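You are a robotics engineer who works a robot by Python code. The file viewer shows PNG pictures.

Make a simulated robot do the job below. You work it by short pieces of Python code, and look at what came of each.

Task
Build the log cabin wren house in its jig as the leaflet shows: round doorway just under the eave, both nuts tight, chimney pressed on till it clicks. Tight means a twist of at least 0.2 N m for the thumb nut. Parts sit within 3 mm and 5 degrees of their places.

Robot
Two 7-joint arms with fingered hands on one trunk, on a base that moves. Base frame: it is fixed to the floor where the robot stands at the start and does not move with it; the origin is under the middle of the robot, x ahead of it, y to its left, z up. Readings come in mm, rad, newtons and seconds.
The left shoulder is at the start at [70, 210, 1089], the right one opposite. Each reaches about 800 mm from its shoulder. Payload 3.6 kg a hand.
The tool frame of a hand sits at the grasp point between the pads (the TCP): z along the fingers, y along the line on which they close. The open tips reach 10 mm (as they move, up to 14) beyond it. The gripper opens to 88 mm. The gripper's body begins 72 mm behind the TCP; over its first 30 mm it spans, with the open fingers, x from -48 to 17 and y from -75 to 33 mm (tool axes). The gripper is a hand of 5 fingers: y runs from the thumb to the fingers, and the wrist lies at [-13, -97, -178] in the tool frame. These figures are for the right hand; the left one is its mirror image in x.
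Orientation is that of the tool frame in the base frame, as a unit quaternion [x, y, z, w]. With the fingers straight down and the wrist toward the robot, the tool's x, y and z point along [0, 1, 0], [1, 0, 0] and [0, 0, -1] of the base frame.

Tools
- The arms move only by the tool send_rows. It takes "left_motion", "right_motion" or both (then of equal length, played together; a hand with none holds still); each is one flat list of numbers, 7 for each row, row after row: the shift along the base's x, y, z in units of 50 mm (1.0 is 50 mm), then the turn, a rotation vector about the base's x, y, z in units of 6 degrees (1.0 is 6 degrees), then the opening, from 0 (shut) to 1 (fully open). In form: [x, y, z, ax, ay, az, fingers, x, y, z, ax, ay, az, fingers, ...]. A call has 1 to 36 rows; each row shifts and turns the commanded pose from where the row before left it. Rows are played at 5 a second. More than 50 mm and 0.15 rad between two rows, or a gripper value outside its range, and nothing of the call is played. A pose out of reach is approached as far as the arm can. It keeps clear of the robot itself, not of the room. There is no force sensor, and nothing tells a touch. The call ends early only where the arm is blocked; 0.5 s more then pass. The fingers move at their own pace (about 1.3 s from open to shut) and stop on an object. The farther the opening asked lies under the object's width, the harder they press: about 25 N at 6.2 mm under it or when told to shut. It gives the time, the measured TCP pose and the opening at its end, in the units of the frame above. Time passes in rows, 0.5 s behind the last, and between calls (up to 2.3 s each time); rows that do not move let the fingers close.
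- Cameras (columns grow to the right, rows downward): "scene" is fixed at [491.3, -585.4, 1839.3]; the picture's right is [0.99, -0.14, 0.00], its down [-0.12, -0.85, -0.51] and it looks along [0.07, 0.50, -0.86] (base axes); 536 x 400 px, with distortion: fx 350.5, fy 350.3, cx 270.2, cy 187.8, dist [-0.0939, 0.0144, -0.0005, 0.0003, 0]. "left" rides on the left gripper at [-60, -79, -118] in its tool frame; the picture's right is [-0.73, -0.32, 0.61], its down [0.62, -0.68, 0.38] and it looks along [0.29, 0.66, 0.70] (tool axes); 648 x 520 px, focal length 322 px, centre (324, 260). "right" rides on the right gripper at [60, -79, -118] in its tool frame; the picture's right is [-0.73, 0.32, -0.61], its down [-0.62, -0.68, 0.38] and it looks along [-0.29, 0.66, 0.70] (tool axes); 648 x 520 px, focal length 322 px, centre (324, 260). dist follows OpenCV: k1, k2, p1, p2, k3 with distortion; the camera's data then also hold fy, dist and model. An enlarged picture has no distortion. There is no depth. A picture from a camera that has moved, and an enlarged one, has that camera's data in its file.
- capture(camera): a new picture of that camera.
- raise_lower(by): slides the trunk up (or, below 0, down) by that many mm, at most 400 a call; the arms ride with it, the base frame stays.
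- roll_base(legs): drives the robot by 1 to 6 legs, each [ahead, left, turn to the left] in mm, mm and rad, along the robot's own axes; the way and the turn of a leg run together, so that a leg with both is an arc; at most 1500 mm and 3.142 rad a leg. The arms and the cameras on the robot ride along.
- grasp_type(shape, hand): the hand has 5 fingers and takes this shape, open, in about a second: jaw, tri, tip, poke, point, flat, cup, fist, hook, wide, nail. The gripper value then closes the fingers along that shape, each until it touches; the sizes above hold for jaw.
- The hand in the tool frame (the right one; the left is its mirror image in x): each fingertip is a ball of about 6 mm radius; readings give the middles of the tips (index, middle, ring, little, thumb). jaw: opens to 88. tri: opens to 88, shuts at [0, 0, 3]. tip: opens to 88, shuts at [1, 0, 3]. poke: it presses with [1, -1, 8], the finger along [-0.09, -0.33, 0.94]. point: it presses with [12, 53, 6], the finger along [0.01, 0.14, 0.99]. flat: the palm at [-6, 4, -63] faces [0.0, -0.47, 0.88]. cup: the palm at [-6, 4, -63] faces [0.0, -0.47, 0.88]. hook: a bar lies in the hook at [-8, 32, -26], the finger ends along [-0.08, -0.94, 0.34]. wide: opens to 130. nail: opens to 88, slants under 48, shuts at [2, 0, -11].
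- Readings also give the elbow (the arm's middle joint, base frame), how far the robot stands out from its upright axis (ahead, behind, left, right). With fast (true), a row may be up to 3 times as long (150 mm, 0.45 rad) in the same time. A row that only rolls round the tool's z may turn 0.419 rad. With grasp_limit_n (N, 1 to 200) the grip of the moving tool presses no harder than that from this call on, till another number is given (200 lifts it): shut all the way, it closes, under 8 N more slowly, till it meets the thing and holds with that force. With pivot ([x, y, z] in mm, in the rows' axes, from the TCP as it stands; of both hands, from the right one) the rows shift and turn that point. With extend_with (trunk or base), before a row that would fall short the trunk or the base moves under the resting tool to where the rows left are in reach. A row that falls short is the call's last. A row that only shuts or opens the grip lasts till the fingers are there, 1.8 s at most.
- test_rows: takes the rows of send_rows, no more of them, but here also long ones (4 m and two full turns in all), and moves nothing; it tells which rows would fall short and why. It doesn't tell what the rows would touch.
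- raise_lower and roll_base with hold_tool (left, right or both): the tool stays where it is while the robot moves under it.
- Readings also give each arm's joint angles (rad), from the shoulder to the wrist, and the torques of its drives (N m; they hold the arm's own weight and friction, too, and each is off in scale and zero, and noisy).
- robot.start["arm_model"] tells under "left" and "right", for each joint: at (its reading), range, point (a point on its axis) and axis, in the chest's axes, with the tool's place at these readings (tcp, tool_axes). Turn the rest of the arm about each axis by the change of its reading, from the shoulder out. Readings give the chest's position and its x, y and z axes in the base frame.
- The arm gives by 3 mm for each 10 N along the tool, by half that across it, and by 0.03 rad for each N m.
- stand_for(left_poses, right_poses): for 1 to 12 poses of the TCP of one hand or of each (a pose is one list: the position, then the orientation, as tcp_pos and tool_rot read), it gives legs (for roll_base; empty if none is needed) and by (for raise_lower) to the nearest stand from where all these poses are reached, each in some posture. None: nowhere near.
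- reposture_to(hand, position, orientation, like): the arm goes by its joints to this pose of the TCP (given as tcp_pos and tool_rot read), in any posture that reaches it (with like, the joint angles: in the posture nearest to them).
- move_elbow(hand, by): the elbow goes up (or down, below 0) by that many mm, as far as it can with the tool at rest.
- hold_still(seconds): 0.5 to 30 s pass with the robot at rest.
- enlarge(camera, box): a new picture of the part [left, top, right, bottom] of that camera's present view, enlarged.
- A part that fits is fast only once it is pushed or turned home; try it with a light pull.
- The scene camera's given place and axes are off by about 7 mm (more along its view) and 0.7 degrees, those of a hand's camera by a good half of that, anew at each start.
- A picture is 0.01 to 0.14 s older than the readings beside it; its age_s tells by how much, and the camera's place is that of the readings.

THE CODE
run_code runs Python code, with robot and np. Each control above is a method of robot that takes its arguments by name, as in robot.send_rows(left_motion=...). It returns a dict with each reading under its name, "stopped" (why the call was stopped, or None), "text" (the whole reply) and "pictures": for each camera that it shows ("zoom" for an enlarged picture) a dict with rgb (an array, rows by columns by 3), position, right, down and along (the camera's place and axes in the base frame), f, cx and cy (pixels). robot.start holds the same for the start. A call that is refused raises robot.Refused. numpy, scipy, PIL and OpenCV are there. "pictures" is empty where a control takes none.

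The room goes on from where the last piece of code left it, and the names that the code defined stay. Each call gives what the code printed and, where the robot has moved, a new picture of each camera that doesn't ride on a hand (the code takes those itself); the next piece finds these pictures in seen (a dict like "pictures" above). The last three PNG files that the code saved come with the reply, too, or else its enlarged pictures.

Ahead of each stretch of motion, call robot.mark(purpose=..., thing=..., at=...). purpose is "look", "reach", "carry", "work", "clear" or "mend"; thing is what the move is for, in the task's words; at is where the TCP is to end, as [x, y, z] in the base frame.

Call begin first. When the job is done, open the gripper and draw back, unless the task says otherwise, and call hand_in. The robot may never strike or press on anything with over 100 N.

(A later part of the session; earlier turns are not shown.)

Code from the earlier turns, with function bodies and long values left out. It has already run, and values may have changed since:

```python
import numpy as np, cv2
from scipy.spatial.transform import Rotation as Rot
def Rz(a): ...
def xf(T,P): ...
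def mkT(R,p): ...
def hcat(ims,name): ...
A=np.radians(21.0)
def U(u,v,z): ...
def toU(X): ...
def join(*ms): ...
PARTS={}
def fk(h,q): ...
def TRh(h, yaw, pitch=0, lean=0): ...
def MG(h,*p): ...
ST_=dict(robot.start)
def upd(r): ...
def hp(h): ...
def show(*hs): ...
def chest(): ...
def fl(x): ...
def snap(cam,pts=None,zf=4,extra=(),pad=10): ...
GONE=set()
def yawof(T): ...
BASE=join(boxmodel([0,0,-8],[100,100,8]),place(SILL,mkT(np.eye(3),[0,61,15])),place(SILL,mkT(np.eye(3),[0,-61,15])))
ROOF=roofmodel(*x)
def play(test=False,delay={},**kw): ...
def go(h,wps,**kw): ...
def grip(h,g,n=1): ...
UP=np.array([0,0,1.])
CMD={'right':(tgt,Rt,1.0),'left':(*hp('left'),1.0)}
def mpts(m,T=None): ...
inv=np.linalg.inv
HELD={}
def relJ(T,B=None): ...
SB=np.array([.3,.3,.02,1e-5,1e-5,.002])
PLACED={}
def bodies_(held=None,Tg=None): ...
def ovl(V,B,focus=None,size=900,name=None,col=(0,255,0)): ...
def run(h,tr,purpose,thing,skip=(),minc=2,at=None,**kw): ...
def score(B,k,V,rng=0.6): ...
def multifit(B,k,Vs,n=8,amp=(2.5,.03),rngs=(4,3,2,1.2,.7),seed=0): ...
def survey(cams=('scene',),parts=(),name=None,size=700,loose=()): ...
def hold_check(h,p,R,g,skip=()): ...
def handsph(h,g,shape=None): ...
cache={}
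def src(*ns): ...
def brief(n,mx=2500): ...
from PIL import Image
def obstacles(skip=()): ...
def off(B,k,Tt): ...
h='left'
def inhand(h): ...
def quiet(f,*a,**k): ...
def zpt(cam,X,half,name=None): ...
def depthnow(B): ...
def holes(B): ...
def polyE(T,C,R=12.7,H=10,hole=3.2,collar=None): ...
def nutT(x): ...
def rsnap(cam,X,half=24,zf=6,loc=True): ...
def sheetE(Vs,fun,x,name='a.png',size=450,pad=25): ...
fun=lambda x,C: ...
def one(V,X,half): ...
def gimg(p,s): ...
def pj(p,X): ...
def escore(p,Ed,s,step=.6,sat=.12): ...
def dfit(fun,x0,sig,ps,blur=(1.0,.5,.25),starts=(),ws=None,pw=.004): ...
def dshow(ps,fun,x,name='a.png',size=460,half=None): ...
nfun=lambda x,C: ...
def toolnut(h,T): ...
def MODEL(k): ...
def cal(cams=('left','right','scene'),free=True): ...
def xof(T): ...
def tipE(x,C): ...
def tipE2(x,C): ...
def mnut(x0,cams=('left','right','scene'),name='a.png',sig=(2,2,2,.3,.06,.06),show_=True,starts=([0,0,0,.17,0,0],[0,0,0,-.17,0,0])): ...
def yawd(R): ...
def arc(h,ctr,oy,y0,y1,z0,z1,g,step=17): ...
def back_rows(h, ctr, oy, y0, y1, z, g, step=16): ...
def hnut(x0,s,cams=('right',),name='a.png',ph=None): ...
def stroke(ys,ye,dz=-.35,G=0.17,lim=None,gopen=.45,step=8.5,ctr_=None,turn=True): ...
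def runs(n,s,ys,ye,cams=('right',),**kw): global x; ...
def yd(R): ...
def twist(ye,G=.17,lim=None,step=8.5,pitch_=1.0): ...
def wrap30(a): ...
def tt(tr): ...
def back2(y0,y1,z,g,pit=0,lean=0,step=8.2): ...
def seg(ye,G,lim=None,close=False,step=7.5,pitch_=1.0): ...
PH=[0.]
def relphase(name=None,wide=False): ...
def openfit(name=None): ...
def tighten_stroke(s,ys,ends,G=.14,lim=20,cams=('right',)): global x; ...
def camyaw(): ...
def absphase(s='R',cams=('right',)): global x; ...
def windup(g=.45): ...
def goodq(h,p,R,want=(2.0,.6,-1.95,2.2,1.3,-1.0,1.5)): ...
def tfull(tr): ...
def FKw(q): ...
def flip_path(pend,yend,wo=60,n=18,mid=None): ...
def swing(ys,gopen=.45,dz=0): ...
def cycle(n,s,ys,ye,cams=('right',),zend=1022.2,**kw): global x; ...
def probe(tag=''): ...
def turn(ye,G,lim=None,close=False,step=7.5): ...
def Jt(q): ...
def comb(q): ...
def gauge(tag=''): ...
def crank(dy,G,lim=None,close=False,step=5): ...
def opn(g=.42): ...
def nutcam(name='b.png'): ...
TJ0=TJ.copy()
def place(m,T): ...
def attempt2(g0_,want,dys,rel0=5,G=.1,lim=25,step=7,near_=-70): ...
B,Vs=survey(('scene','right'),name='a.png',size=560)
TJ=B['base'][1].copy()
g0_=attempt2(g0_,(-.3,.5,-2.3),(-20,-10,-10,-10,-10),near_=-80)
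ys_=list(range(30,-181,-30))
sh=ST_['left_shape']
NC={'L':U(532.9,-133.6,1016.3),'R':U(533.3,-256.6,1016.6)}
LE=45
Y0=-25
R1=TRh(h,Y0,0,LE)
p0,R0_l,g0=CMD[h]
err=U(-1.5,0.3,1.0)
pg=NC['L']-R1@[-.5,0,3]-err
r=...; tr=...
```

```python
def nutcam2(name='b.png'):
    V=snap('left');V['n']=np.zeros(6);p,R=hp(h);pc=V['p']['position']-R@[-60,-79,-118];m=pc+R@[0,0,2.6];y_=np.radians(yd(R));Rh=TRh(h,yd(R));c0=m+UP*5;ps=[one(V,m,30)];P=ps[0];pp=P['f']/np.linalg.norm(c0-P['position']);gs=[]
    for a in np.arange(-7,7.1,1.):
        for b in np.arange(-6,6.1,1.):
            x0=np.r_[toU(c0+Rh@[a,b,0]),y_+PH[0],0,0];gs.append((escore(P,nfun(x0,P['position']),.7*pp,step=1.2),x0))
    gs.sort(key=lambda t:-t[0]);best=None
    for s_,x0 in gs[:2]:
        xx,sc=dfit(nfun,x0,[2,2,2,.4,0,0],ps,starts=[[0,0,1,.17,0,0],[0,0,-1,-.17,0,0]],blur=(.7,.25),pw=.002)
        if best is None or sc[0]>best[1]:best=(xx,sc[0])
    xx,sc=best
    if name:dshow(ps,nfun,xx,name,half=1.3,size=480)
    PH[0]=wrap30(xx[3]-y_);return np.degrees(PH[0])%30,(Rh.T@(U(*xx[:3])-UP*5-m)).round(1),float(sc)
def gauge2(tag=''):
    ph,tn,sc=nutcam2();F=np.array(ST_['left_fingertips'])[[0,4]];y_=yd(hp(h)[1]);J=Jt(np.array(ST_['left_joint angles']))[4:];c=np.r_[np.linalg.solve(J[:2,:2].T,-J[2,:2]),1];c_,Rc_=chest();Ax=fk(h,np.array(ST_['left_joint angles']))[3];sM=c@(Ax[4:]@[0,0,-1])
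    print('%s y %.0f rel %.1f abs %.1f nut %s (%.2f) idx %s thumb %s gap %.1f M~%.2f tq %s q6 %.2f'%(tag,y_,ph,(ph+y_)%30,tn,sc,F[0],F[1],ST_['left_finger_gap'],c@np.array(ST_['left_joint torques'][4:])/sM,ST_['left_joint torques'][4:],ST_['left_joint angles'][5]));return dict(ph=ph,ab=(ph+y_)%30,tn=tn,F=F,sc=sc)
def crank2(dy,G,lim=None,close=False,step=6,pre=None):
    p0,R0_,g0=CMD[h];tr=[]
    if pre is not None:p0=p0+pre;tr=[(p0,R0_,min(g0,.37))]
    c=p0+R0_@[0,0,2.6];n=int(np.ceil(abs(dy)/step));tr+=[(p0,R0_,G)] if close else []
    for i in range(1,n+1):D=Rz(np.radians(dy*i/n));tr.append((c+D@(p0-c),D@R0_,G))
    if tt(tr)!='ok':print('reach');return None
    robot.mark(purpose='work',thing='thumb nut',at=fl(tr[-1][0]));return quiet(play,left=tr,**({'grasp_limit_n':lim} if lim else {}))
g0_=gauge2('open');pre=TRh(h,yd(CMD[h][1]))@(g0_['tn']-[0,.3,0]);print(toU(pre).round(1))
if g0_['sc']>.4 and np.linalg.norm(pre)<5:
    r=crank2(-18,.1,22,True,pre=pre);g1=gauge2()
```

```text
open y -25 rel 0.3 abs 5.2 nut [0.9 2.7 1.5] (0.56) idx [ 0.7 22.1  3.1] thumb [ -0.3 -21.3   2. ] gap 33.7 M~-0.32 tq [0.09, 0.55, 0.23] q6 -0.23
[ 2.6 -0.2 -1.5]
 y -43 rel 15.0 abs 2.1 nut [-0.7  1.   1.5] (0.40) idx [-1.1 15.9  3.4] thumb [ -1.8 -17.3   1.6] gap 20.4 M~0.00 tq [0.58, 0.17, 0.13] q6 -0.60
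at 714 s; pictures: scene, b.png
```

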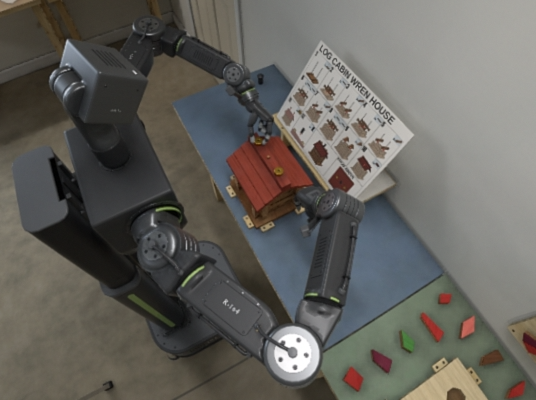

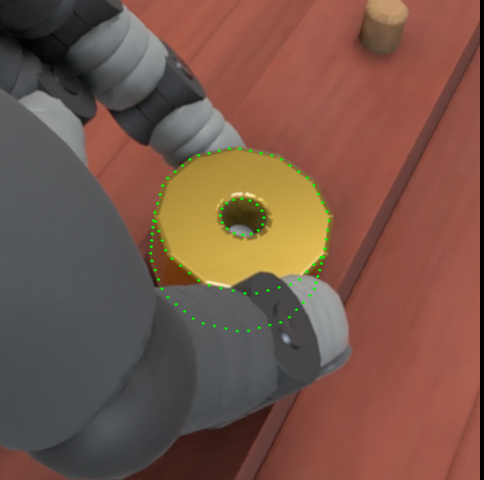

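```python
for i in range(3):
    r=crank2(-10,.1,step=5)
    if not r:break
    g1=gauge2()
    if g1['sc']<.25 or np.abs(g1['tn'][:2]).max()>3.5 or g1['F'][0,1]<12 or g1['F'][1,1]>-12:break
```

```text
y -53 rel 9.7 abs 16.6 nut [0.2 3.7 5.4] (0.43) idx [-1.8 14.8  2.9] thumb [ -1.  -16.1   1.7] gap 20.1 M~-0.04 tq [0.47, 0.6, 0.13] q6 -0.79
at 715 s; pictures: scene, b.png
```

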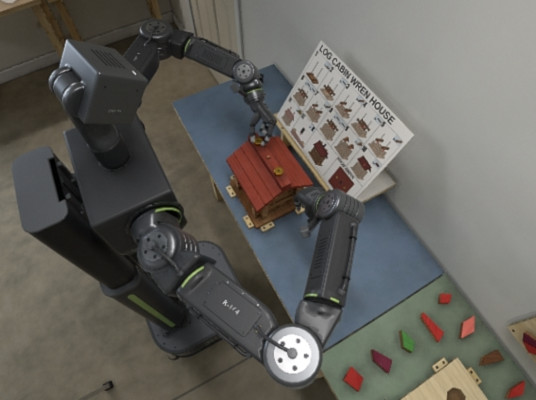

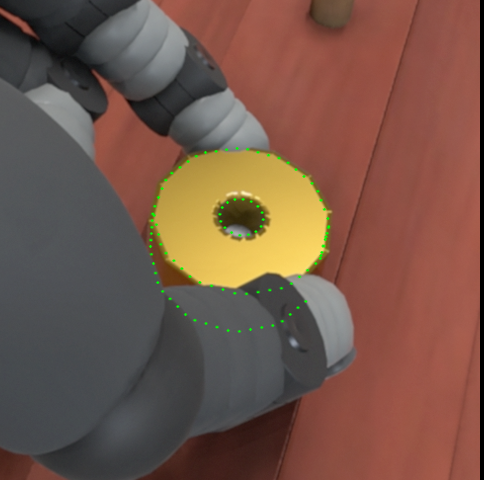

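```python
_dfit=dfit
def nutcam2(name='b.png'):
    V=snap('left');V['n']=np.zeros(6);p,R=hp(h);pc=V['p']['position']-R@[-60,-79,-118];m=pc+R@[0,0,2.6];y_=np.radians(yd(R));Rh=TRh(h,yd(R));c0=m+UP*(1021.3-p[2]+1.84);ps=[one(V,m,30)];P=ps[0];pp=P['f']/np.linalg.norm(c0-P['position']);gs=[]
    for a in np.arange(-7,7.1,1.):
        for b in np.arange(-6,6.1,1.):
            x0=np.r_[toU(c0+Rh@[a,b,0]),y_+PH[0],0,0];gs.append((escore(P,nfun(x0,P['position']),.7*pp,step=1.2),x0))
    gs.sort(key=lambda t:-t[0]);best=None
    for s_,x0 in gs[:2]:
        xx,sc=dfit(nfun,x0,[2,2,.4,.4,0,0],ps,starts=[[0,0,0,.17,0,0],[0,0,0,-.17,0,0]],blur=(.7,.25))
        if best is None or sc[0]>best[1]:best=(xx,sc[0])
    xx,sc=best
    if name:dshow(ps,nfun,xx,name,half=1.3,size=480)
    PH[0]=wrap30(xx[3]-y_);return np.degrees(PH[0])%30,(Rh.T@(U(*xx[:3])-UP*5-m)).round(1),float(sc)
g1=gauge2()
for i in range(3):
    r=crank2(-10,.1,step=5)
    if not r:break
    g1=gauge2()
    if g1['sc']<.25 or np.abs(g1['tn'][:2]).max()>4 or g1['F'][0,1]<12 or g1['F'][1,1]>-12:break
```

```text
y -53 rel 17.4 abs 24.3 nut [ 2.1  0.3 -0.2] (0.34) idx [-1.8 14.8  2.9] thumb [ -1.  -16.1   1.7] gap 20.1 M~-0.04 tq [0.47, 0.6, 0.13] q6 -0.79
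 y -63 rel 27.4 abs 24.0 nut [4.8 0.4 0.1] (0.30) idx [-2.2 14.1  2.2] thumb [ -1.4 -15.3   1.6] gap 19.9 M~-0.01 tq [0.12, 0.92, 0.04] q6 -0.96
at 716 s; pictures: scene, b.png
```

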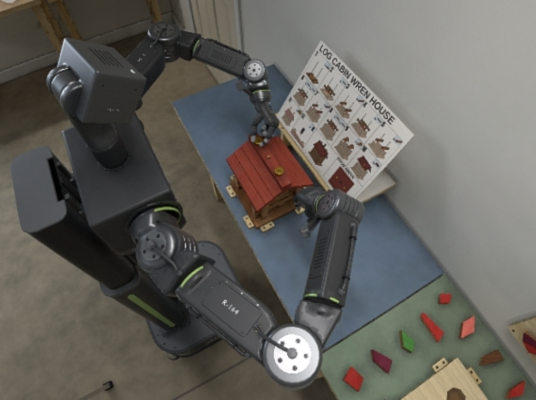

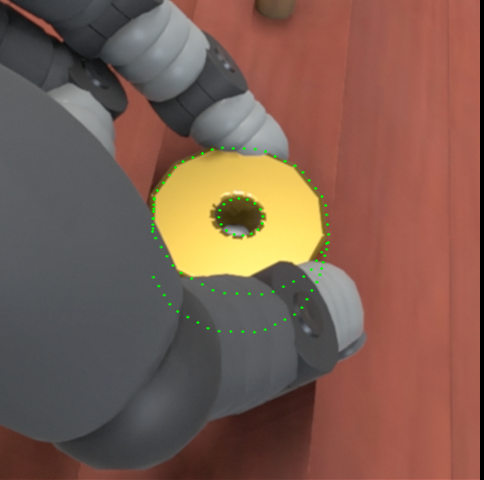

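```python
robot.mark(purpose='work',thing='thumb nut',at=fl(CMD[h][0]));quiet(play,left=grip(h,.45))
def openfit2(name='b.png'):
    V=snap('left');V['n']=np.zeros(6);p,R=hp(h);pc=V['p']['position']-R@[-60,-79,-118];m=pc+R@[0,0,2.6];y_=np.radians(yd(R));Rh=TRh(h,yd(R));c0=m+UP*4;ps=[one(V,m,30)];P=ps[0];pp=P['f']/np.linalg.norm(c0-P['position']);gs=[]
    for a in np.arange(-6,6.1,1.):
        for b in np.arange(-6,6.1,1.):
            x0=np.r_[toU(c0+Rh@[a,b,0]),y_+PH[0],0,0];gs.append((escore(P,nfun(x0,P['position']),.7*pp,step=1.2),x0))
    gs.sort(key=lambda t:-t[0]);d=toU(c0-P['position']);d/=np.linalg.norm(d);x0=gs[0][1]
    f=lambda y,C:nfun(np.r_[y[:3]+d*y[4],y[3],0,0],C)
    y,sc=dfit(f,np.r_[x0[:4],0],[2,2,0,.4,6],ps,starts=[[0,0,0,a,b] for a in(-.17,0,.17) for b in(-4,4)],blur=(.7,.25),pw=.001);xx=np.r_[y[:3]+d*y[4],y[3],0,0]
    if name:dshow(ps,nfun,xx,name,half=1.3,size=480)
    PH[0]=wrap30(xx[3]-y_);tn=(Rh.T@(U(*xx[:3])-UP*5-m)).round(1);print('open y %.0f rel %.1f abs %.1f nut'%(np.degrees(y_),np.degrees(PH[0])%30,np.degrees(xx[3])%30),tn,[float(s) for s in sc[:4]],ST_['left_joint torques'][4:]);return dict(ph=np.degrees(PH[0])%30,ab=np.degrees(xx[3])%30,tn=tn)
g0_=openfit2();g1=gauge2('open');show(h)
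```

```text
open y -63 rel 27.7 abs 24.5 nut [-0.3  0.6  2.1] [0.571, 0.571, 0.571, 0.571] [0.65, 0.15, 0.18]
open y -63 rel 28.2 abs 25.0 nut [ 0.7 -0.6  0.1] (0.57) idx [-0.1 26.   2.8] thumb [  0.  -26.9   2. ] gap 40.0 M~-0.12 tq [0.65, 0.15, 0.18] q6 -0.97
left [ 534.3 -134.9 1018.2] [-63.21  -0.38 -45.05] gap 40.0 q [ 1.54  0.86 -1.7   1.77  2.46 -0.97 -0.3 ]
t 717.9 base [ 119.3 -198.8] 0.37 chest z 1189.6
at 718 s; pictures: scene, b.png
```

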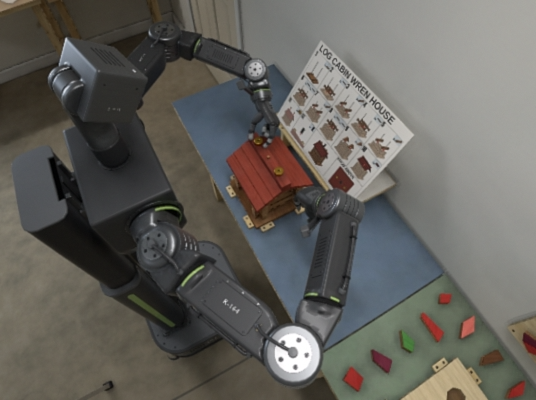

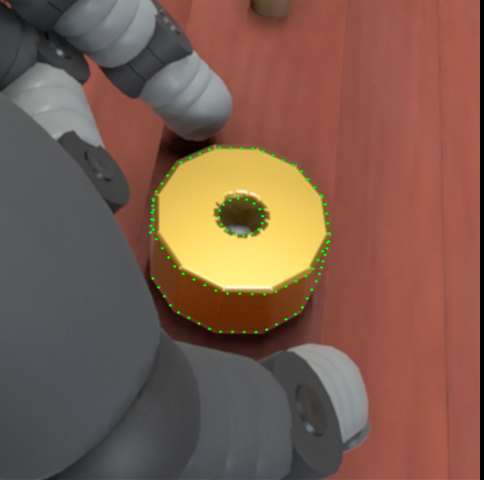

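```python
p0,R0_l,g0=CMD[h];Y0=-15;R1=TRh(h,Y0,0,LE);eL=p0+R0_l@[0,0,2.6]-NC['L']+TRh(h,yd(R0_l))@[.2,0,1];print(toU(eL))
pg=NC['R']-R1@[0,0,2.6]+eL
tr=go(h,[(p0+UP*22,R0_l,.45,12),(pg+UP*22,R1,.45,30),(pg,R1,.42,8)],rnd=6)
r=run(h,tr,'reach','thumb nut',skip=['n1','n2'],minc=-1);hold_check(h,pg,R1,.3,skip=['n2'])
g0_=openfit2();g1=gauge2('open')
```

```text
[ 4.50264904  0.16896202 -3.57071068]
left clear: hand-roof -1@14[0,-19,3], hand-rodR 10@14[0,-19,3], hand-rodL 12@3[0,-19,3]
NOT RUN: clearance
left clear: hand-roof -1@0[0,-19,3], hand-rodR 5@0[0,-19,3], hand-n1 24@0[29,-25,-95]
open y -63 rel 28.8 abs 25.6 nut [-0.5  1.1  2.8] [0.574, 0.574, 0.574, 0.574] [0.65, 0.15, 0.18]
open y -63 rel 28.2 abs 25.0 nut [ 0.7 -0.6  0.2] (0.56) idx [-0.1 26.   2.8] thumb [  0.  -26.9   2. ] gap 40.0 M~-0.12 tq [0.65, 0.15, 0.18] q6 -0.97
at 718 s; pictures: b.png
```

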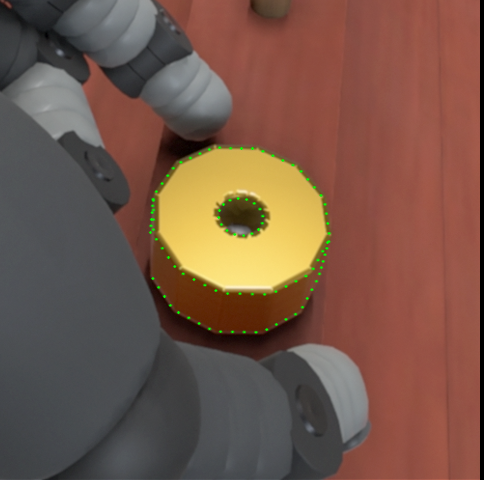

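```python
p,R=hp(h);print(toU(p-CMD[h][0]).round(1));err=U(-1.2,0,1.2);CMD[h]=(p-err,CMD[h][1],CMD[h][2]);p0,R0_l,g0=CMD[h]
pg=NC['R']-R1@[0,0,2.6]-err+U(.5,0,0)
tr=go(h,[(p0+UP*22,R0_l,.45,12),(pg+UP*22,R1,.45,30),(pg,R1,.42,8)],rnd=6)
r=run(h,tr,'reach','thumb nut',skip=['n1','n2'],minc=-1)
if r:g0_=openfit2('a.png');g1=gauge2('open')
```

```text
[-4.5 -2.3  2.6]
left clear: hand-roof 1@14[0,-19,3], hand-rodR 13@14[0,-19,3], hand-rodL 13@0[0,-19,3]
15 rows: ['every row is in reach']
left 15 rows; err [-0.3  1.2 -0. ] [-0.15 -0.   -0.19] gap 36.6
{"left joints allow a turn about the tool's z of": [0.698, 0.0]}
left [ 535.2 -253.6 1017.2] [-1.519e+01 -4.000e-02 -4.514e+01] gap 36.6 q [ 2.3   0.24 -2.57  2.25  2.75  0.49  0.47]
t 722.2 base [ 119.2 -198.9] 0.37 chest z 1189.3
open y -15 rel 1.7 abs 16.5 nut [-0.2 -0.1  0.3] [0.508, 0.508, 0.508, 0.508] [-0.12, 0.44, 0.18]
open y -15 rel 2.1 abs 16.9 nut [ 0.3 -1.  -1. ] (0.51) idx [ 0.3 23.7  3.4] thumb [  0.1 -25.2   1.9] gap 36.6 M~-0.11 tq [-0.12, 0.44, 0.18] q6 0.49
at 722 s; pictures: scene, a.png, b.png
```

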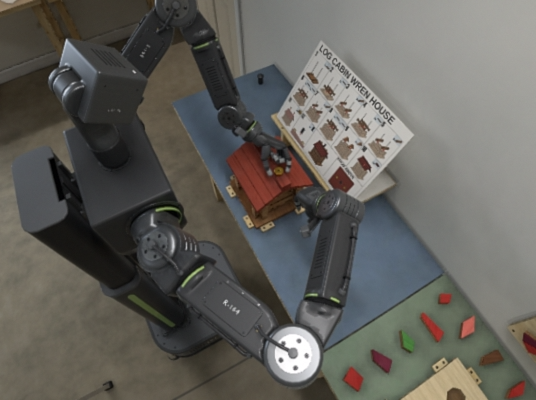

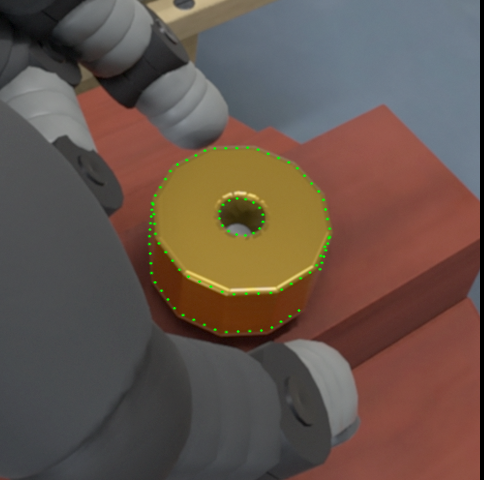

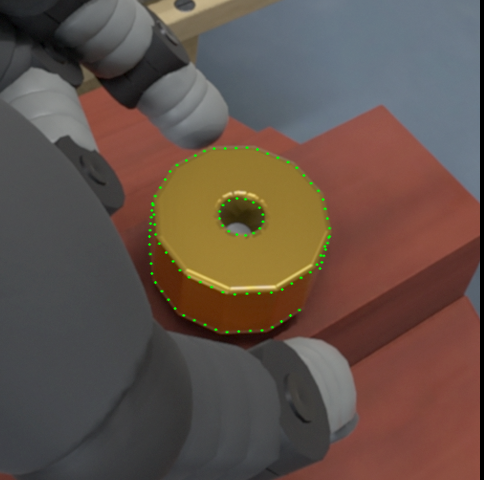

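```python
ab=g0_['ab'];tot=0
for i,dy in enumerate((-20,-12,-12,-12,-12)):
    r=crank2(dy,.1,25 if i==0 else None,i==0,step=6)
    if not r:break
    if abs(yd(hp(h)[1])-yd(CMD[h][1]))>2:print('short');break
    g1=gauge2();adv=(ab-g1['ab']+4)%30-4;ab=g1['ab'];tot+=adv;print('   adv %.1f total %.1f'%(adv,tot))
    if g1['sc']<.25 or np.abs(g1['tn'][:2]).max()>4 or g1['F'][0,1]<12 or g1['F'][1,1]>-12:break
show(h)
```

```text
y -35 rel 21.0 abs 15.9 nut [ 0.1 -0.7 -0.5] (0.36) idx [ 0.3 15.3  2.8] thumb [ -3.3 -16.8   2.8] gap 16.7 M~-0.77 tq [0.06, 0.45, 0.14] q6 -0.02
   adv 0.6 total 0.6
 y -47 rel 3.2 abs 16.0 nut [2.2 1.  1.4] (0.37) idx [-0.3 13.6  2.9] thumb [ -3.3 -15.7   1.5] gap 15.8 M~-0.07 tq [-0.05, 0.53, 0.05] q6 -0.39
   adv -0.1 total 0.5
 y -59 rel 28.6 abs 29.2 nut [5.2 5.4 2.8] (0.18) idx [-3.2 -2.1 -2.3] thumb [ 1.8  1.6 -3.6] gap 11.7 M~-0.45 tq [-1.4, 0.5, -0.04] q6 -0.68
   adv 16.9 total 17.4
left [ 532.9 -255.6 1020.9] [-59.44  -0.37 -44.94] gap 11.7 q [ 1.6   0.56 -1.78  1.75  2.41 -0.68 -0.06]
t 726.3 base [ 119.2 -198.9] 0.37 chest z 1190.2
at 726 s; pictures: scene, b.png
```

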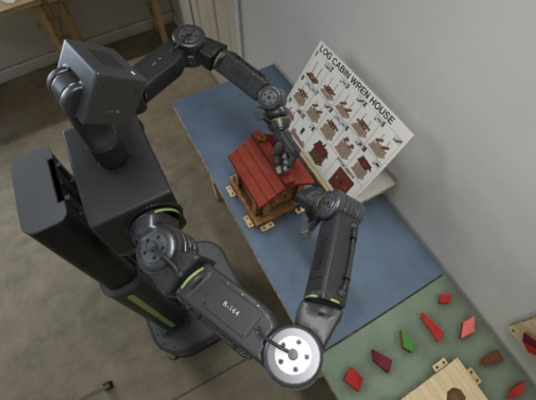

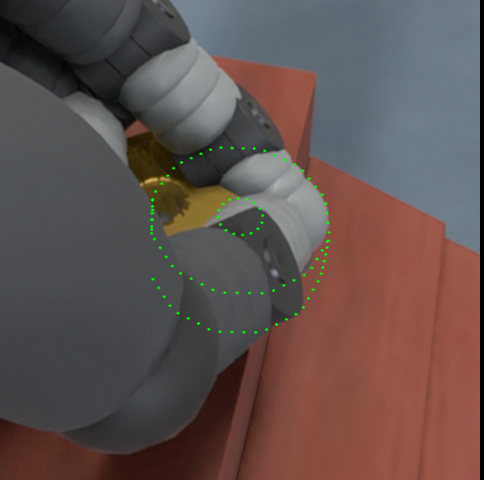

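```python
Vs=[snap(c,np.r_[mpts(ROOF,PLACED['roof']),mpts(BASE,TJ)],5 if c=='scene' else 1.8,pad=25) for c in('scene','right')]
B=bodies_()
hcat([ovl(V,B,None,640) for V in Vs],'a.png');print(ST_['left_fingertips'],ST_['left_joint torques'])
```

```text
[[-3.2, -2.1, -2.3], [7.2, -1.4, -48.4], [21.3, -4.4, -54.9], [30.9, -5.4, -59.0], [1.8, 1.6, -3.6]] [9.78, 4.83, 3.31, -6.05, -1.4, 0.5, -0.04]
at 726 s; pictures: a.png
```

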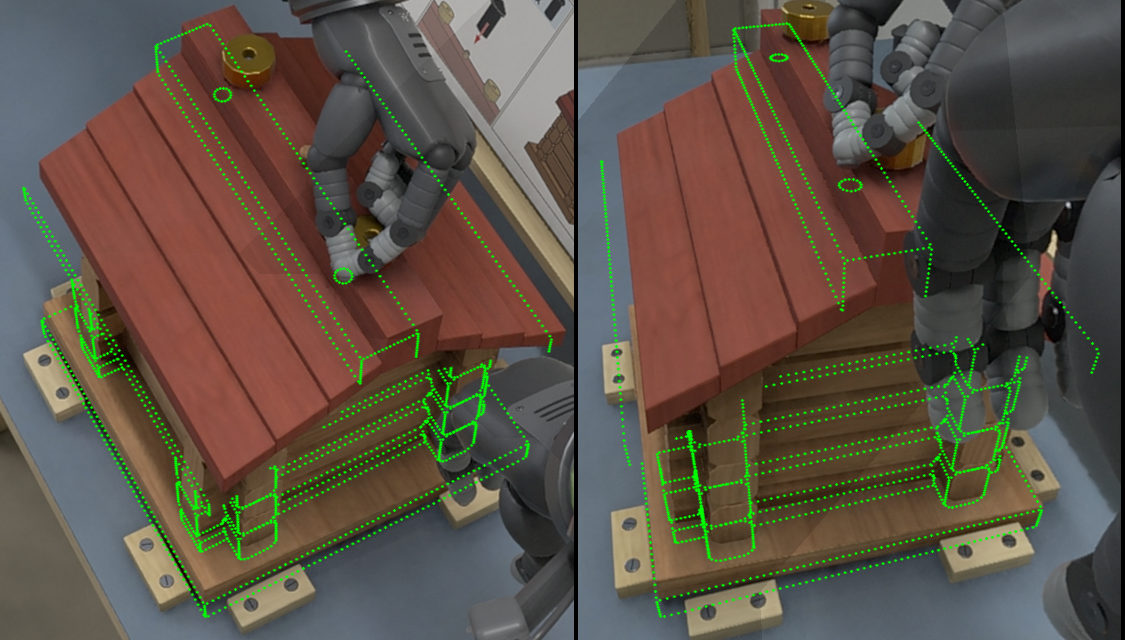

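```python
HOUSE=join([place(BASE,np.eye(4))]+[place(MODEL(j),inv(TJ)@T) for j,T in PLACED.items()]) if False else None
brief('join',400)
Trel=inv(TJ)@PLACED['roof']
Vs=[snap(c,np.r_[mpts(ROOF,PLACED['roof']),mpts(BASE,TJ)],5 if c=='scene' else 1.8,pad=25) for c in('scene','right')]
for V in Vs:V['n']=np.zeros(6)
bb=BASE[0].reshape(-1,3);print(bb.min(0),bb.max(0))
best=None
for a in(3,4,5):
    for b in(-1.5,0,1.5):
        piv=np.array([bb[:,0].max(),0,bb[:,2].min()]);D=mkT(np.eye(3),piv)@mkT(Rot.from_rotvec(np.radians([b,a,0])).as_matrix(),[0,0,0])@mkT(np.eye(3),-piv)
        Bi={'roof':[ROOF,TJ@D@Trel,np.array([4,4,4,.04,.04,.04])]}
        quiet(multifit,Bi,'roof',Vs,n=1,rngs=(5,4,3,2,1.2,.7));s=sum(score(Bi,'roof',V) for V in Vs)
        if best is None or s>best[0]:best=(s,Bi['roof'][1])
Th=best[1]@inv(Trel);print(best[0],'house',relJ(Th),'roof',relJ(best[1]))
Bh={'base':[BASE,Th,SB]};Bh.update({j:[MODEL(j),Th@inv(TJ)@T,SB] for j,T in PLACED.items()})
hcat([ovl(V,Bh,None,620) for V in Vs],'a.png')
for sx in(-1,1):
    for sy in(-1,1):c=np.array([sx*bb[:,0].max(),sy*bb[:,1].max(),bb[:,2].min()]);print(sx,sy,toU(xf(Th,c)-xf(TJ,c)).round(1))
dn=xf(Th,xf(inv(TJ),NC['R']))-NC['R'];print('nut displaced',toU(dn).round(1))
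```

```text
join (*ms) : np concatenate + NULL|self ms m =m, m 0 =m () ms m P =m, m 1 =P, P =P =m RET; =m =P =m 

[-100. -100.  -16.] [100. 100.  15.]
389.15951583317803 house [ 1.95 -0.39  7.47] yaw -0.46 tilt 3.79 roll -0.22 roof [ 1.4610e+01 -4.0000e-02  1.9649e+02] yaw 89.41 tilt 0.29 roll 3.77
-1 -1 [ 0.3  0.4 14.5]
-1 1 [ 1.9  0.4 13.7]
1 -1 [-0.1 -1.2  1.3]
1 1 [ 1.5 -1.2  0.5]
nut displaced [14.7  0.4  7.3]
at 726 s; pictures: a.png
```

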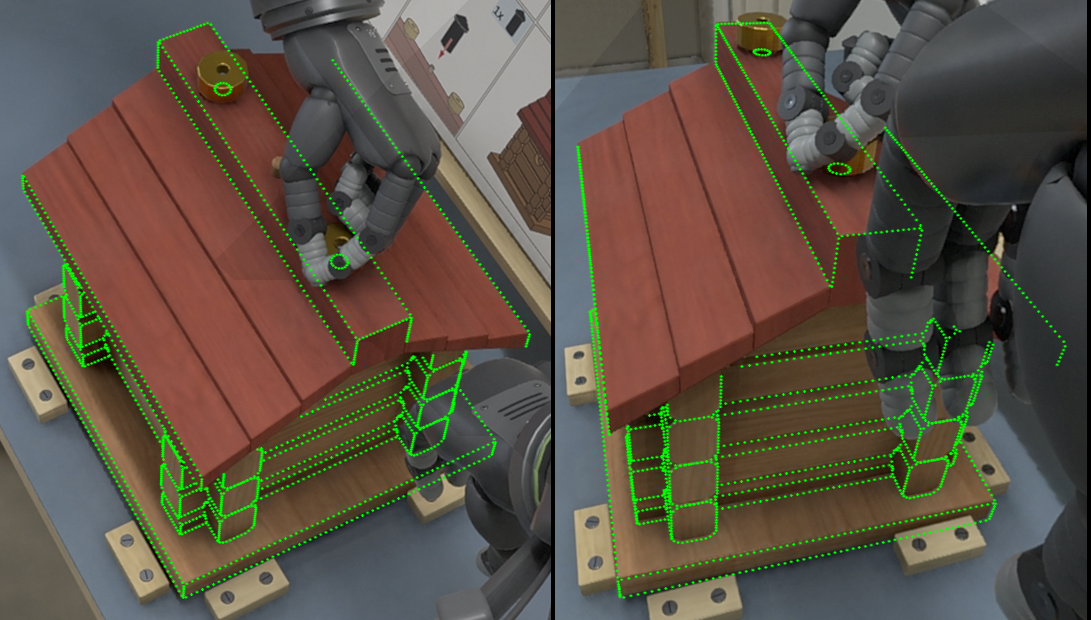

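```python
def house(init=None,name='a.png'):
    Vs=[snap(c,np.r_[mpts(ROOF,PLACED['roof']),mpts(BASE,TJ)],5 if c=='scene' else 1.8,pad=20) for c in('scene','right')]
    for V in Vs:V['n']=np.zeros(6)
    best=None
    for a in(init or (0,1)):
        piv=np.array([100,0,-16.]);D=mkT(np.eye(3),piv)@mkT(Rot.from_rotvec(np.radians([0,a,0])).as_matrix(),[0,0,0])@mkT(np.eye(3),-piv)
        Bi={'roof':[ROOF,TJ@D@Trel,np.array([4,4,4,.04,.04,.04])]}
        quiet(multifit,Bi,'roof',Vs,n=1,rngs=(4,3,2,1.2,.7));s=sum(score(Bi,'roof',V) for V in Vs)
        if best is None or s>best[0]:best=(s,Bi['roof'][1])
    Th=best[1]@inv(Trel);print(round(best[0]),'house',relJ(Th))
    Bh={'base':[BASE,Th,SB]};Bh.update({j:[MODEL(j),Th@inv(TJ)@T,SB] for j,T in PLACED.items()})
    if name:hcat([ovl(V,Bh,None,560) for V in Vs],name)
    return Th
p0,R0_l,g0=CMD[h];d=U(-14.5,-.4,-6.8)
tr=[(p0+d*f,R0_l,g0) for f in(.15,.35,.55,.72,.86,.95,1.)]
print(tt(tr));robot.mark(purpose='mend',thing='cabin',at=fl(tr[-1][0]));r=play(left=tr);print(ST_['left_fingertips'])
Th=house((0,1,2))
```

```text
ok
left 7 rows; err [-5.5  4.1  6.6] [-0.65 -0.23 -0.37] gap 7.7
{"left joints allow a turn about the tool's z of": [1.047, -2.269]}
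[[-2.7, -3.0, -1.4], [8.3, -2.4, -38.9], [20.8, -5.5, -46.4], [30.4, -7.3, -52.6], [2.0, -12.6, 1.5]]
175 house [ 1.28 -0.87 -0.17] yaw -0.25 tilt 0.14 roll -0.09
at 728 s; pictures: scene, a.png
```

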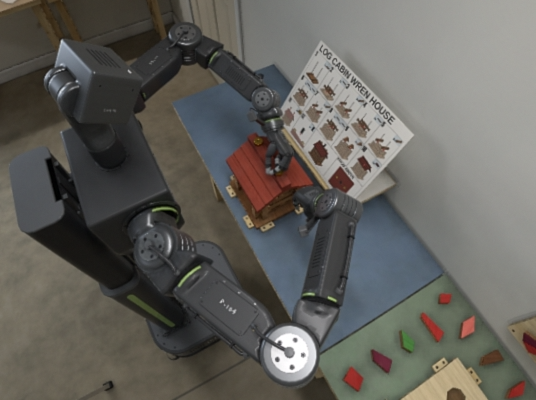

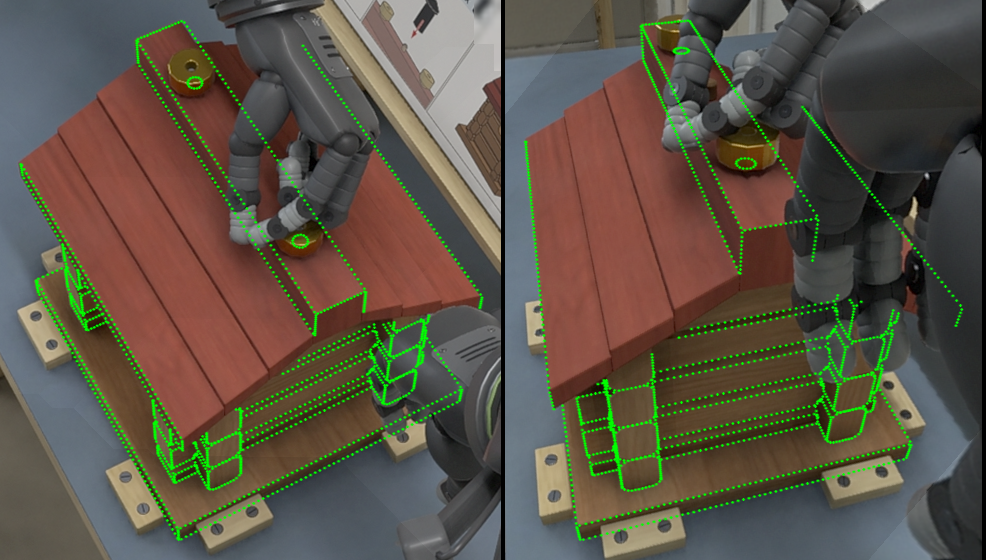

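```python
p0,R0_l,g0=CMD[h]
tr=[(p0+U(-2,1.5,7),R0_l,g0),(p0+U(-2,1.5,15),R0_l,g0),(p0+U(0,1,22),R0_l,.3),(p0+U(5,0,25),R0_l,.5)]
robot.mark(purpose='mend',thing='thumb nut',at=fl(tr[-1][0]));r=play(left=tr);print(ST_['left_fingertips']);show(h)
Th=house((0,),None)
for j in PLACED:PLACED[j]=Th@inv(TJ)@PLACED[j]
TJ=Th.copy()
B,Vs=survey(('scene','right'),name='a.png',size=560);print('base',relJ(B['base'][1]),toU(B['base'][1][:3,3]).round(2),np.degrees(yawof(B['base'][1])-A));TJ=B['base'][1].copy()
for s,y_ in(('L',61),('R',-61)):print(s,toU(xf(TJ,[0,y_,199.3])).round(1),toU(NC[s]).round(1))
for s in'RL':
    c=toU(xf(TJ,[0,61 if s=='L' else -61,0]));V2,Bx=quiet(cal,('right','scene','left'),False);ps=[one(V,U(c[0],c[1],1015),30) for V in V2]
    xx,sc=dfit(nfun,np.r_[c[0],c[1],1021.4,0,0,0],[1.5,1.5,1,.4,0,0],ps if s=='R' else ps[:2],starts=[[0,0,0,.17,0,0],[0,0,0,-.17,0,0]],blur=(.8,.4,.2));print(s,xx[:3].round(2),'abs %.1f'%(np.degrees(xx[3])%30),[float(v) for v in sc]);NC[s]=U(xx[0],xx[1],1016.4)
    if s=='R':dshow(ps,nfun,xx,'b.png',half=1.2,size=400)
```

```text
left 4 rows; err [ 0.2  1.9 -0.4] [-0.28  0.17 -0.3 ] gap 53.1
{"left joints allow a turn about the tool's z of": [1.047, -2.094]}
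[[0.6, 34.4, 1.6], [8.0, -2.9, -38.6], [20.8, -5.5, -46.4], [30.4, -7.3, -52.6], [0.0, -29.2, 2.0]]
left [ 527.2 -254.1 1035. ] [-59.3   -0.15 -45.29] gap 53.1 q [ 1.66  0.58 -1.79  1.8   2.43 -0.67 -0.03]
t 730.1 base [ 119.4 -199. ] 0.37 chest z 1188.5
153 house [ 1.64  4.37 -3.51] yaw -0.80 tilt 0.12 roll -0.10
  GR [-3.0000e-02 -6.1200e+01  1.5773e+02] yaw 179.59 tilt -0.24 roll 0.29 n [(20, 0.48)] sd [0.88 0.64 0.59]
  roof [ 2.4000e-01 -4.0000e-02  1.8958e+02] yaw 89.87 tilt 0.02 roll 0.14 n [(204, 0.23), (135, 0.03)] sd [0.11 0.26 0.31]
base [-0.8   0.13 -0.  ] yaw 0.06 tilt -0.00 roll -0.00 [ 534.13 -190.36  813.44] -0.25517489596545445
L [ 534.8 -129.  1012.6] [ 532.9 -133.6 1016.3]
R [ 534.3 -251.  1012.8] [ 533.3 -256.6 1016.6]
R [ 534.09 -250.38 1023.41] abs 12.6 [0.327, 0.322, 0.292]
L [ 534.47 -129.04 1022.47] abs 28.6 [0.183, 0.18, 0.172]
at 730 s; pictures: scene, a.png, b.png
```

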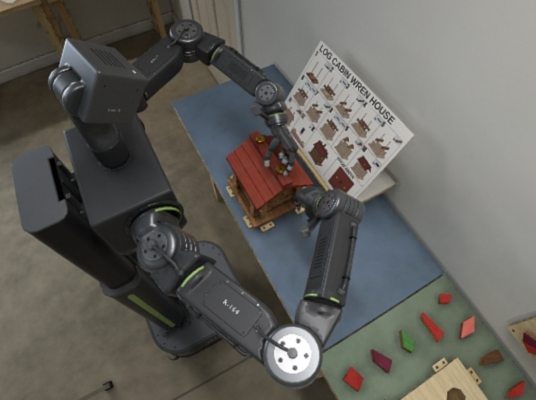

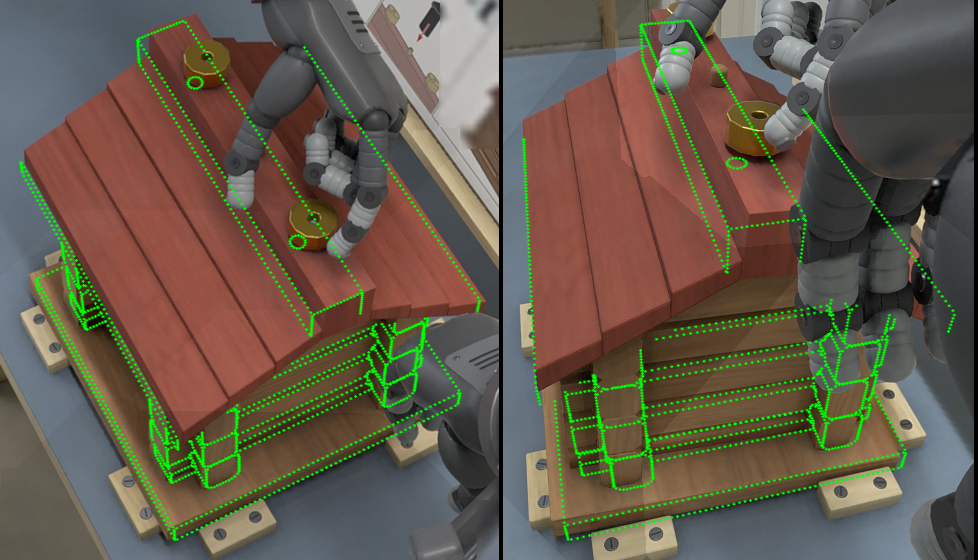

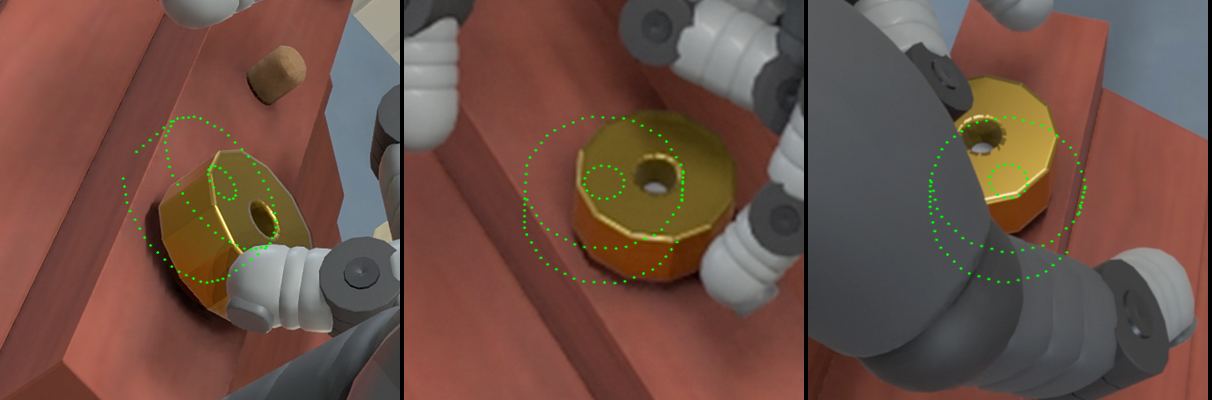

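```python
TJg=TJ0@mkT(Rz(np.radians(.36)),[-.06,-.1,0])
for j in PLACED:PLACED[j]=TJg@inv(TJ)@PLACED[j]
TJ=TJg.copy();PLACED['roof']=TJ@Trel;NC={'L':U(532.9,-133.6,1016.3),'R':U(533.3,-256.6,1016.6)}
def house(inits=((0,0,0),),name='a.png',cams=('scene','right')):
    Vs=[snap(c,np.r_[mpts(ROOF,PLACED['roof']),mpts(BASE,TJ)],5 if c=='scene' else 1.8,pad=25) for c in cams]
    res=[]
    for a,b,du in inits:
        for V in Vs:V['n']=np.zeros(6)
        piv=np.array([100*np.sign(a),-100*np.sign(b),-16.]);D=mkT(np.eye(3),piv+[du,0,0])@mkT(Rot.from_rotvec(np.radians([b,a,0])).as_matrix(),[0,0,0])@mkT(np.eye(3),-piv)
        Bi={'roof':[ROOF,TJ@D@Trel,np.array([4,4,4,.04,.04,.04])]}
        quiet(multifit,Bi,'roof',Vs,n=1,rngs=(4,3,2,1.2,.7));res.append((sum(score(Bi,'roof',V) for V in Vs),Bi['roof'][1],[V['n'].copy() for V in Vs]))
    res.sort(key=lambda t:-t[0]);Th=res[0][1]@inv(Trel);print([round(t[0]) for t in res],'house',relJ(Th))
    for V,n in zip(Vs,res[0][2]):V['n']=n
    Bh={'base':[BASE,Th,SB]};Bh.update({j:[MODEL(j),Th@inv(TJ)@T,SB] for j,T in PLACED.items()})
    if name:hcat([ovl(V,Bh,None,620) for V in Vs],name)
    print('  corners',[toU(xf(Th,[sx*100,sy*100,-16])-xf(TJ,[sx*100,sy*100,-16])).round(1).tolist() for sx in(-1,1) for sy in(-1,1)]);return Th
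Th=house([(0,0,0),(1,0,0),(2,0,0),(3,0,0),(2,-1,0),(2,1,0),(1.5,0,2)])
print(ST_['left_fingertips'],ST_['left_joint torques'])
a=zpt('right',NC['R']+U(8,0,5),75);b=zpt('scene',NC['R']+U(8,0,5),22);W=Image.new('RGB',(1300,520));W.paste(a.resize((650,520)),(0,0));W.paste(b.resize((650,520),Image.LANCZOS),(650,0));W.save('b.png')
```

```text
[187, 186, 185, 185, 183, 139, 121] house [-3.78 -0.72  6.03] yaw -0.80 tilt 3.45 roll -0.10
  corners [[-6.0, 0.6, 12.3], [-3.2, 0.6, 11.9], [-6.3, -2.2, 0.2], [-3.5, -2.2, -0.1]]
[[0.6, 34.4, 1.6], [8.0, -2.9, -38.6], [20.8, -5.5, -46.4], [30.4, -7.3, -52.6], [0.0, -29.2, 2.0]] [11.84, 1.12, 6.29, -0.8, 0.41, 0.37, 0.22]
at 730 s; pictures: a.png, b.png
```

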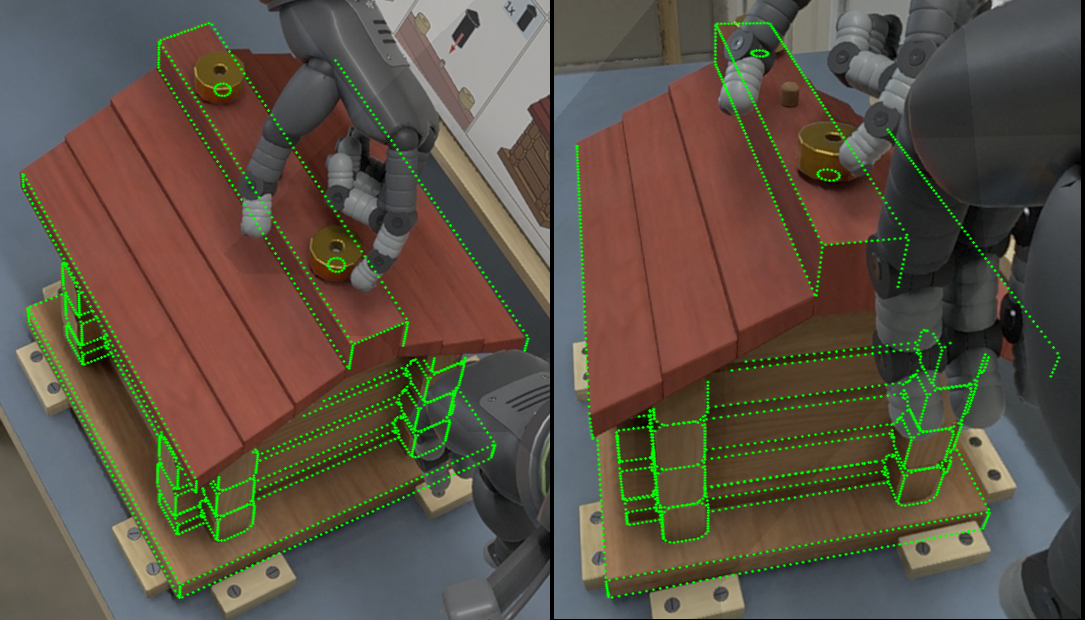

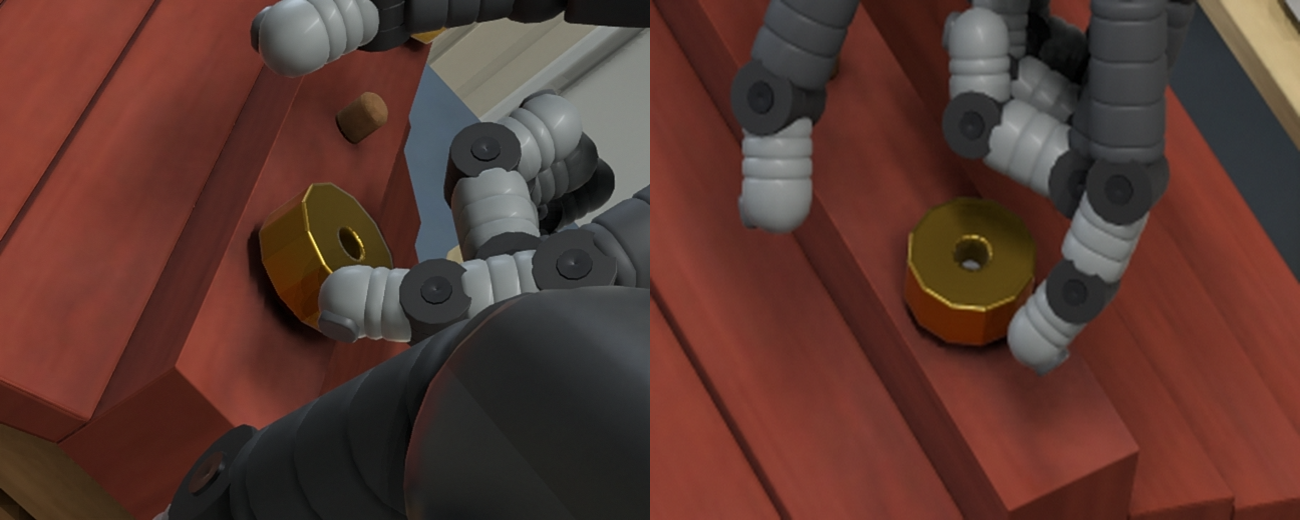

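```python
REL={j:inv(TJ)@T for j,T in PLACED.items()};TJflat=TJ.copy()
def sethouse(Th):
    global TJ
    TJ=Th.copy()
    for j in REL:PLACED[j]=Th@REL[j]
    PARTS['n1']=Th@mkT(np.eye(3),[0,61,204.5]);PARTS['n2']=Th@mkT(np.eye(3),[0,-61,204.5])
def house(inits=((0,0,0),),name='a.png',cams=('scene','right')):
    Vs=[snap(c,np.r_[mpts(ROOF,PLACED['roof']),mpts(BASE,TJ)],5 if c=='scene' else 1.8,pad=25) for c in cams];res=[]
    for a,b,du in inits:
        for V in Vs:V['n']=np.zeros(6)
        piv=np.array([100*np.sign(a),-100*np.sign(b),-16.]);D=mkT(np.eye(3),piv+[du,0,0])@mkT(Rot.from_rotvec(np.radians([b,a,0])).as_matrix(),[0,0,0])@mkT(np.eye(3),-piv)
        Bi={'h':[HOUSE,TJflat@D,np.array([4,4,4,.04,.04,.04])]}
        quiet(multifit,Bi,'h',Vs,n=1,rngs=(4,3,2,1.2,.7));res.append((sum(score(Bi,'h',V) for V in Vs),Bi['h'][1],[V['n'].copy() for V in Vs]))
    res.sort(key=lambda t:-t[0]);Th=res[0][1];M=inv(TJflat)@Th;print([round(t[0]) for t in res],'house',M[:3,3].round(2),'yaw,tilt,roll',Rot.from_matrix(M[:3,:3]).as_euler('ZYX',degrees=True).round(2))
    for V,n in zip(Vs,res[0][2]):V['n']=n
    Bh={'base':[BASE,Th,SB]};Bh.update({j:[MODEL(j),Th@T,SB] for j,T in REL.items()})
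    if name:hcat([ovl(V,Bh,None,600) for V in Vs],name)
    print('  corners FR FL BR BL',[toU(xf(Th,[sx*100,sy*100,-16])-xf(TJflat,[sx*100,sy*100,-16])).round(1).tolist() for sx in(-1,1) for sy in(-1,1)]);return Th
HOUSE=join(place(BASE,np.eye(4)),place(ROOF,Trel),*[place(MODEL(j),REL[j]) for j in('P2','B1','P5','B3','DL')])
Th=house([(3.4,0,-4.5),(3.4,0,-3),(3.4,0,-6)]);sethouse(Th)
pe=xf(Th,[-96,-12,114.5]);print('eave',toU(pe).round(1))
p,R=hp(h);CMD[h]=(p-U(-1,0.5,.8),CMD[h][1],CMD[h][2]);p0,R0_l,g0=CMD[h]
for le in(0,5,10):
    R1=TRh(h,-90,0,le);pa=pe-R1@[0,0,2.6]+U(-6.5-5,0,0);print(le,MG('left',*toU(pa).round(),-90,0,le).round(2),end=' ');hold_check(h,pa+U(5,0,0),R1,.4)
    S=handsph(h,.4);Pw=S[:,:3]@R1.T+pa+U(5,0,0);dd=obstacles()['roof'](Pw)-S[:,3];m=S[:,2]<-12;print('   non-tip clearance',dd[m].min().round(1),S[m][dd[m].argmin()].round())
```

```text
[607, 607, 607] house [-3.68  0.06  6.07] yaw,tilt,roll [-0.71  3.41  0.05]
  corners FR FL BR BL [[-5.7, 1.3, 12.0], [-3.2, 1.3, 12.1], [-6.0, -1.2, 0.1], [-3.6, -1.2, 0.2]]
eave [ 440.6 -206.6  943. ]
0 [0.19] left clear: hand-roof -1@0[0,-19,3], hand-GR 9@0[-1,19,3], hand-B4 17@0[-1,19,3], hand-GL 22@0[0,-29,-23], hand-DU 25@0[0,-19,3]
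   non-tip clearance 5.9 [ -0. -32. -15.   7.]
5 [0.24] left clear: hand-roof -1@0[0,-19,3], hand-GR 9@0[-1,27,-9], hand-B4 17@0[-1,19,3], hand-GL 22@0[0,-29,-23], hand-DU 23@0[35,14,-36]
   non-tip clearance 3.9 [ 35.  14. -36.   8.]
10 [0.3] left clear: hand-roof -1@0[0,-22,-3], hand-GR 8@0[-1,27,-9], hand-B4 17@0[-1,19,3], hand-DU 20@0[35,14,-36], hand-GL 22@0[0,-29,-23]
   non-tip clearance -0.5 [ 35.  14. -36.   8.]
at 730 s; pictures: a.png
```

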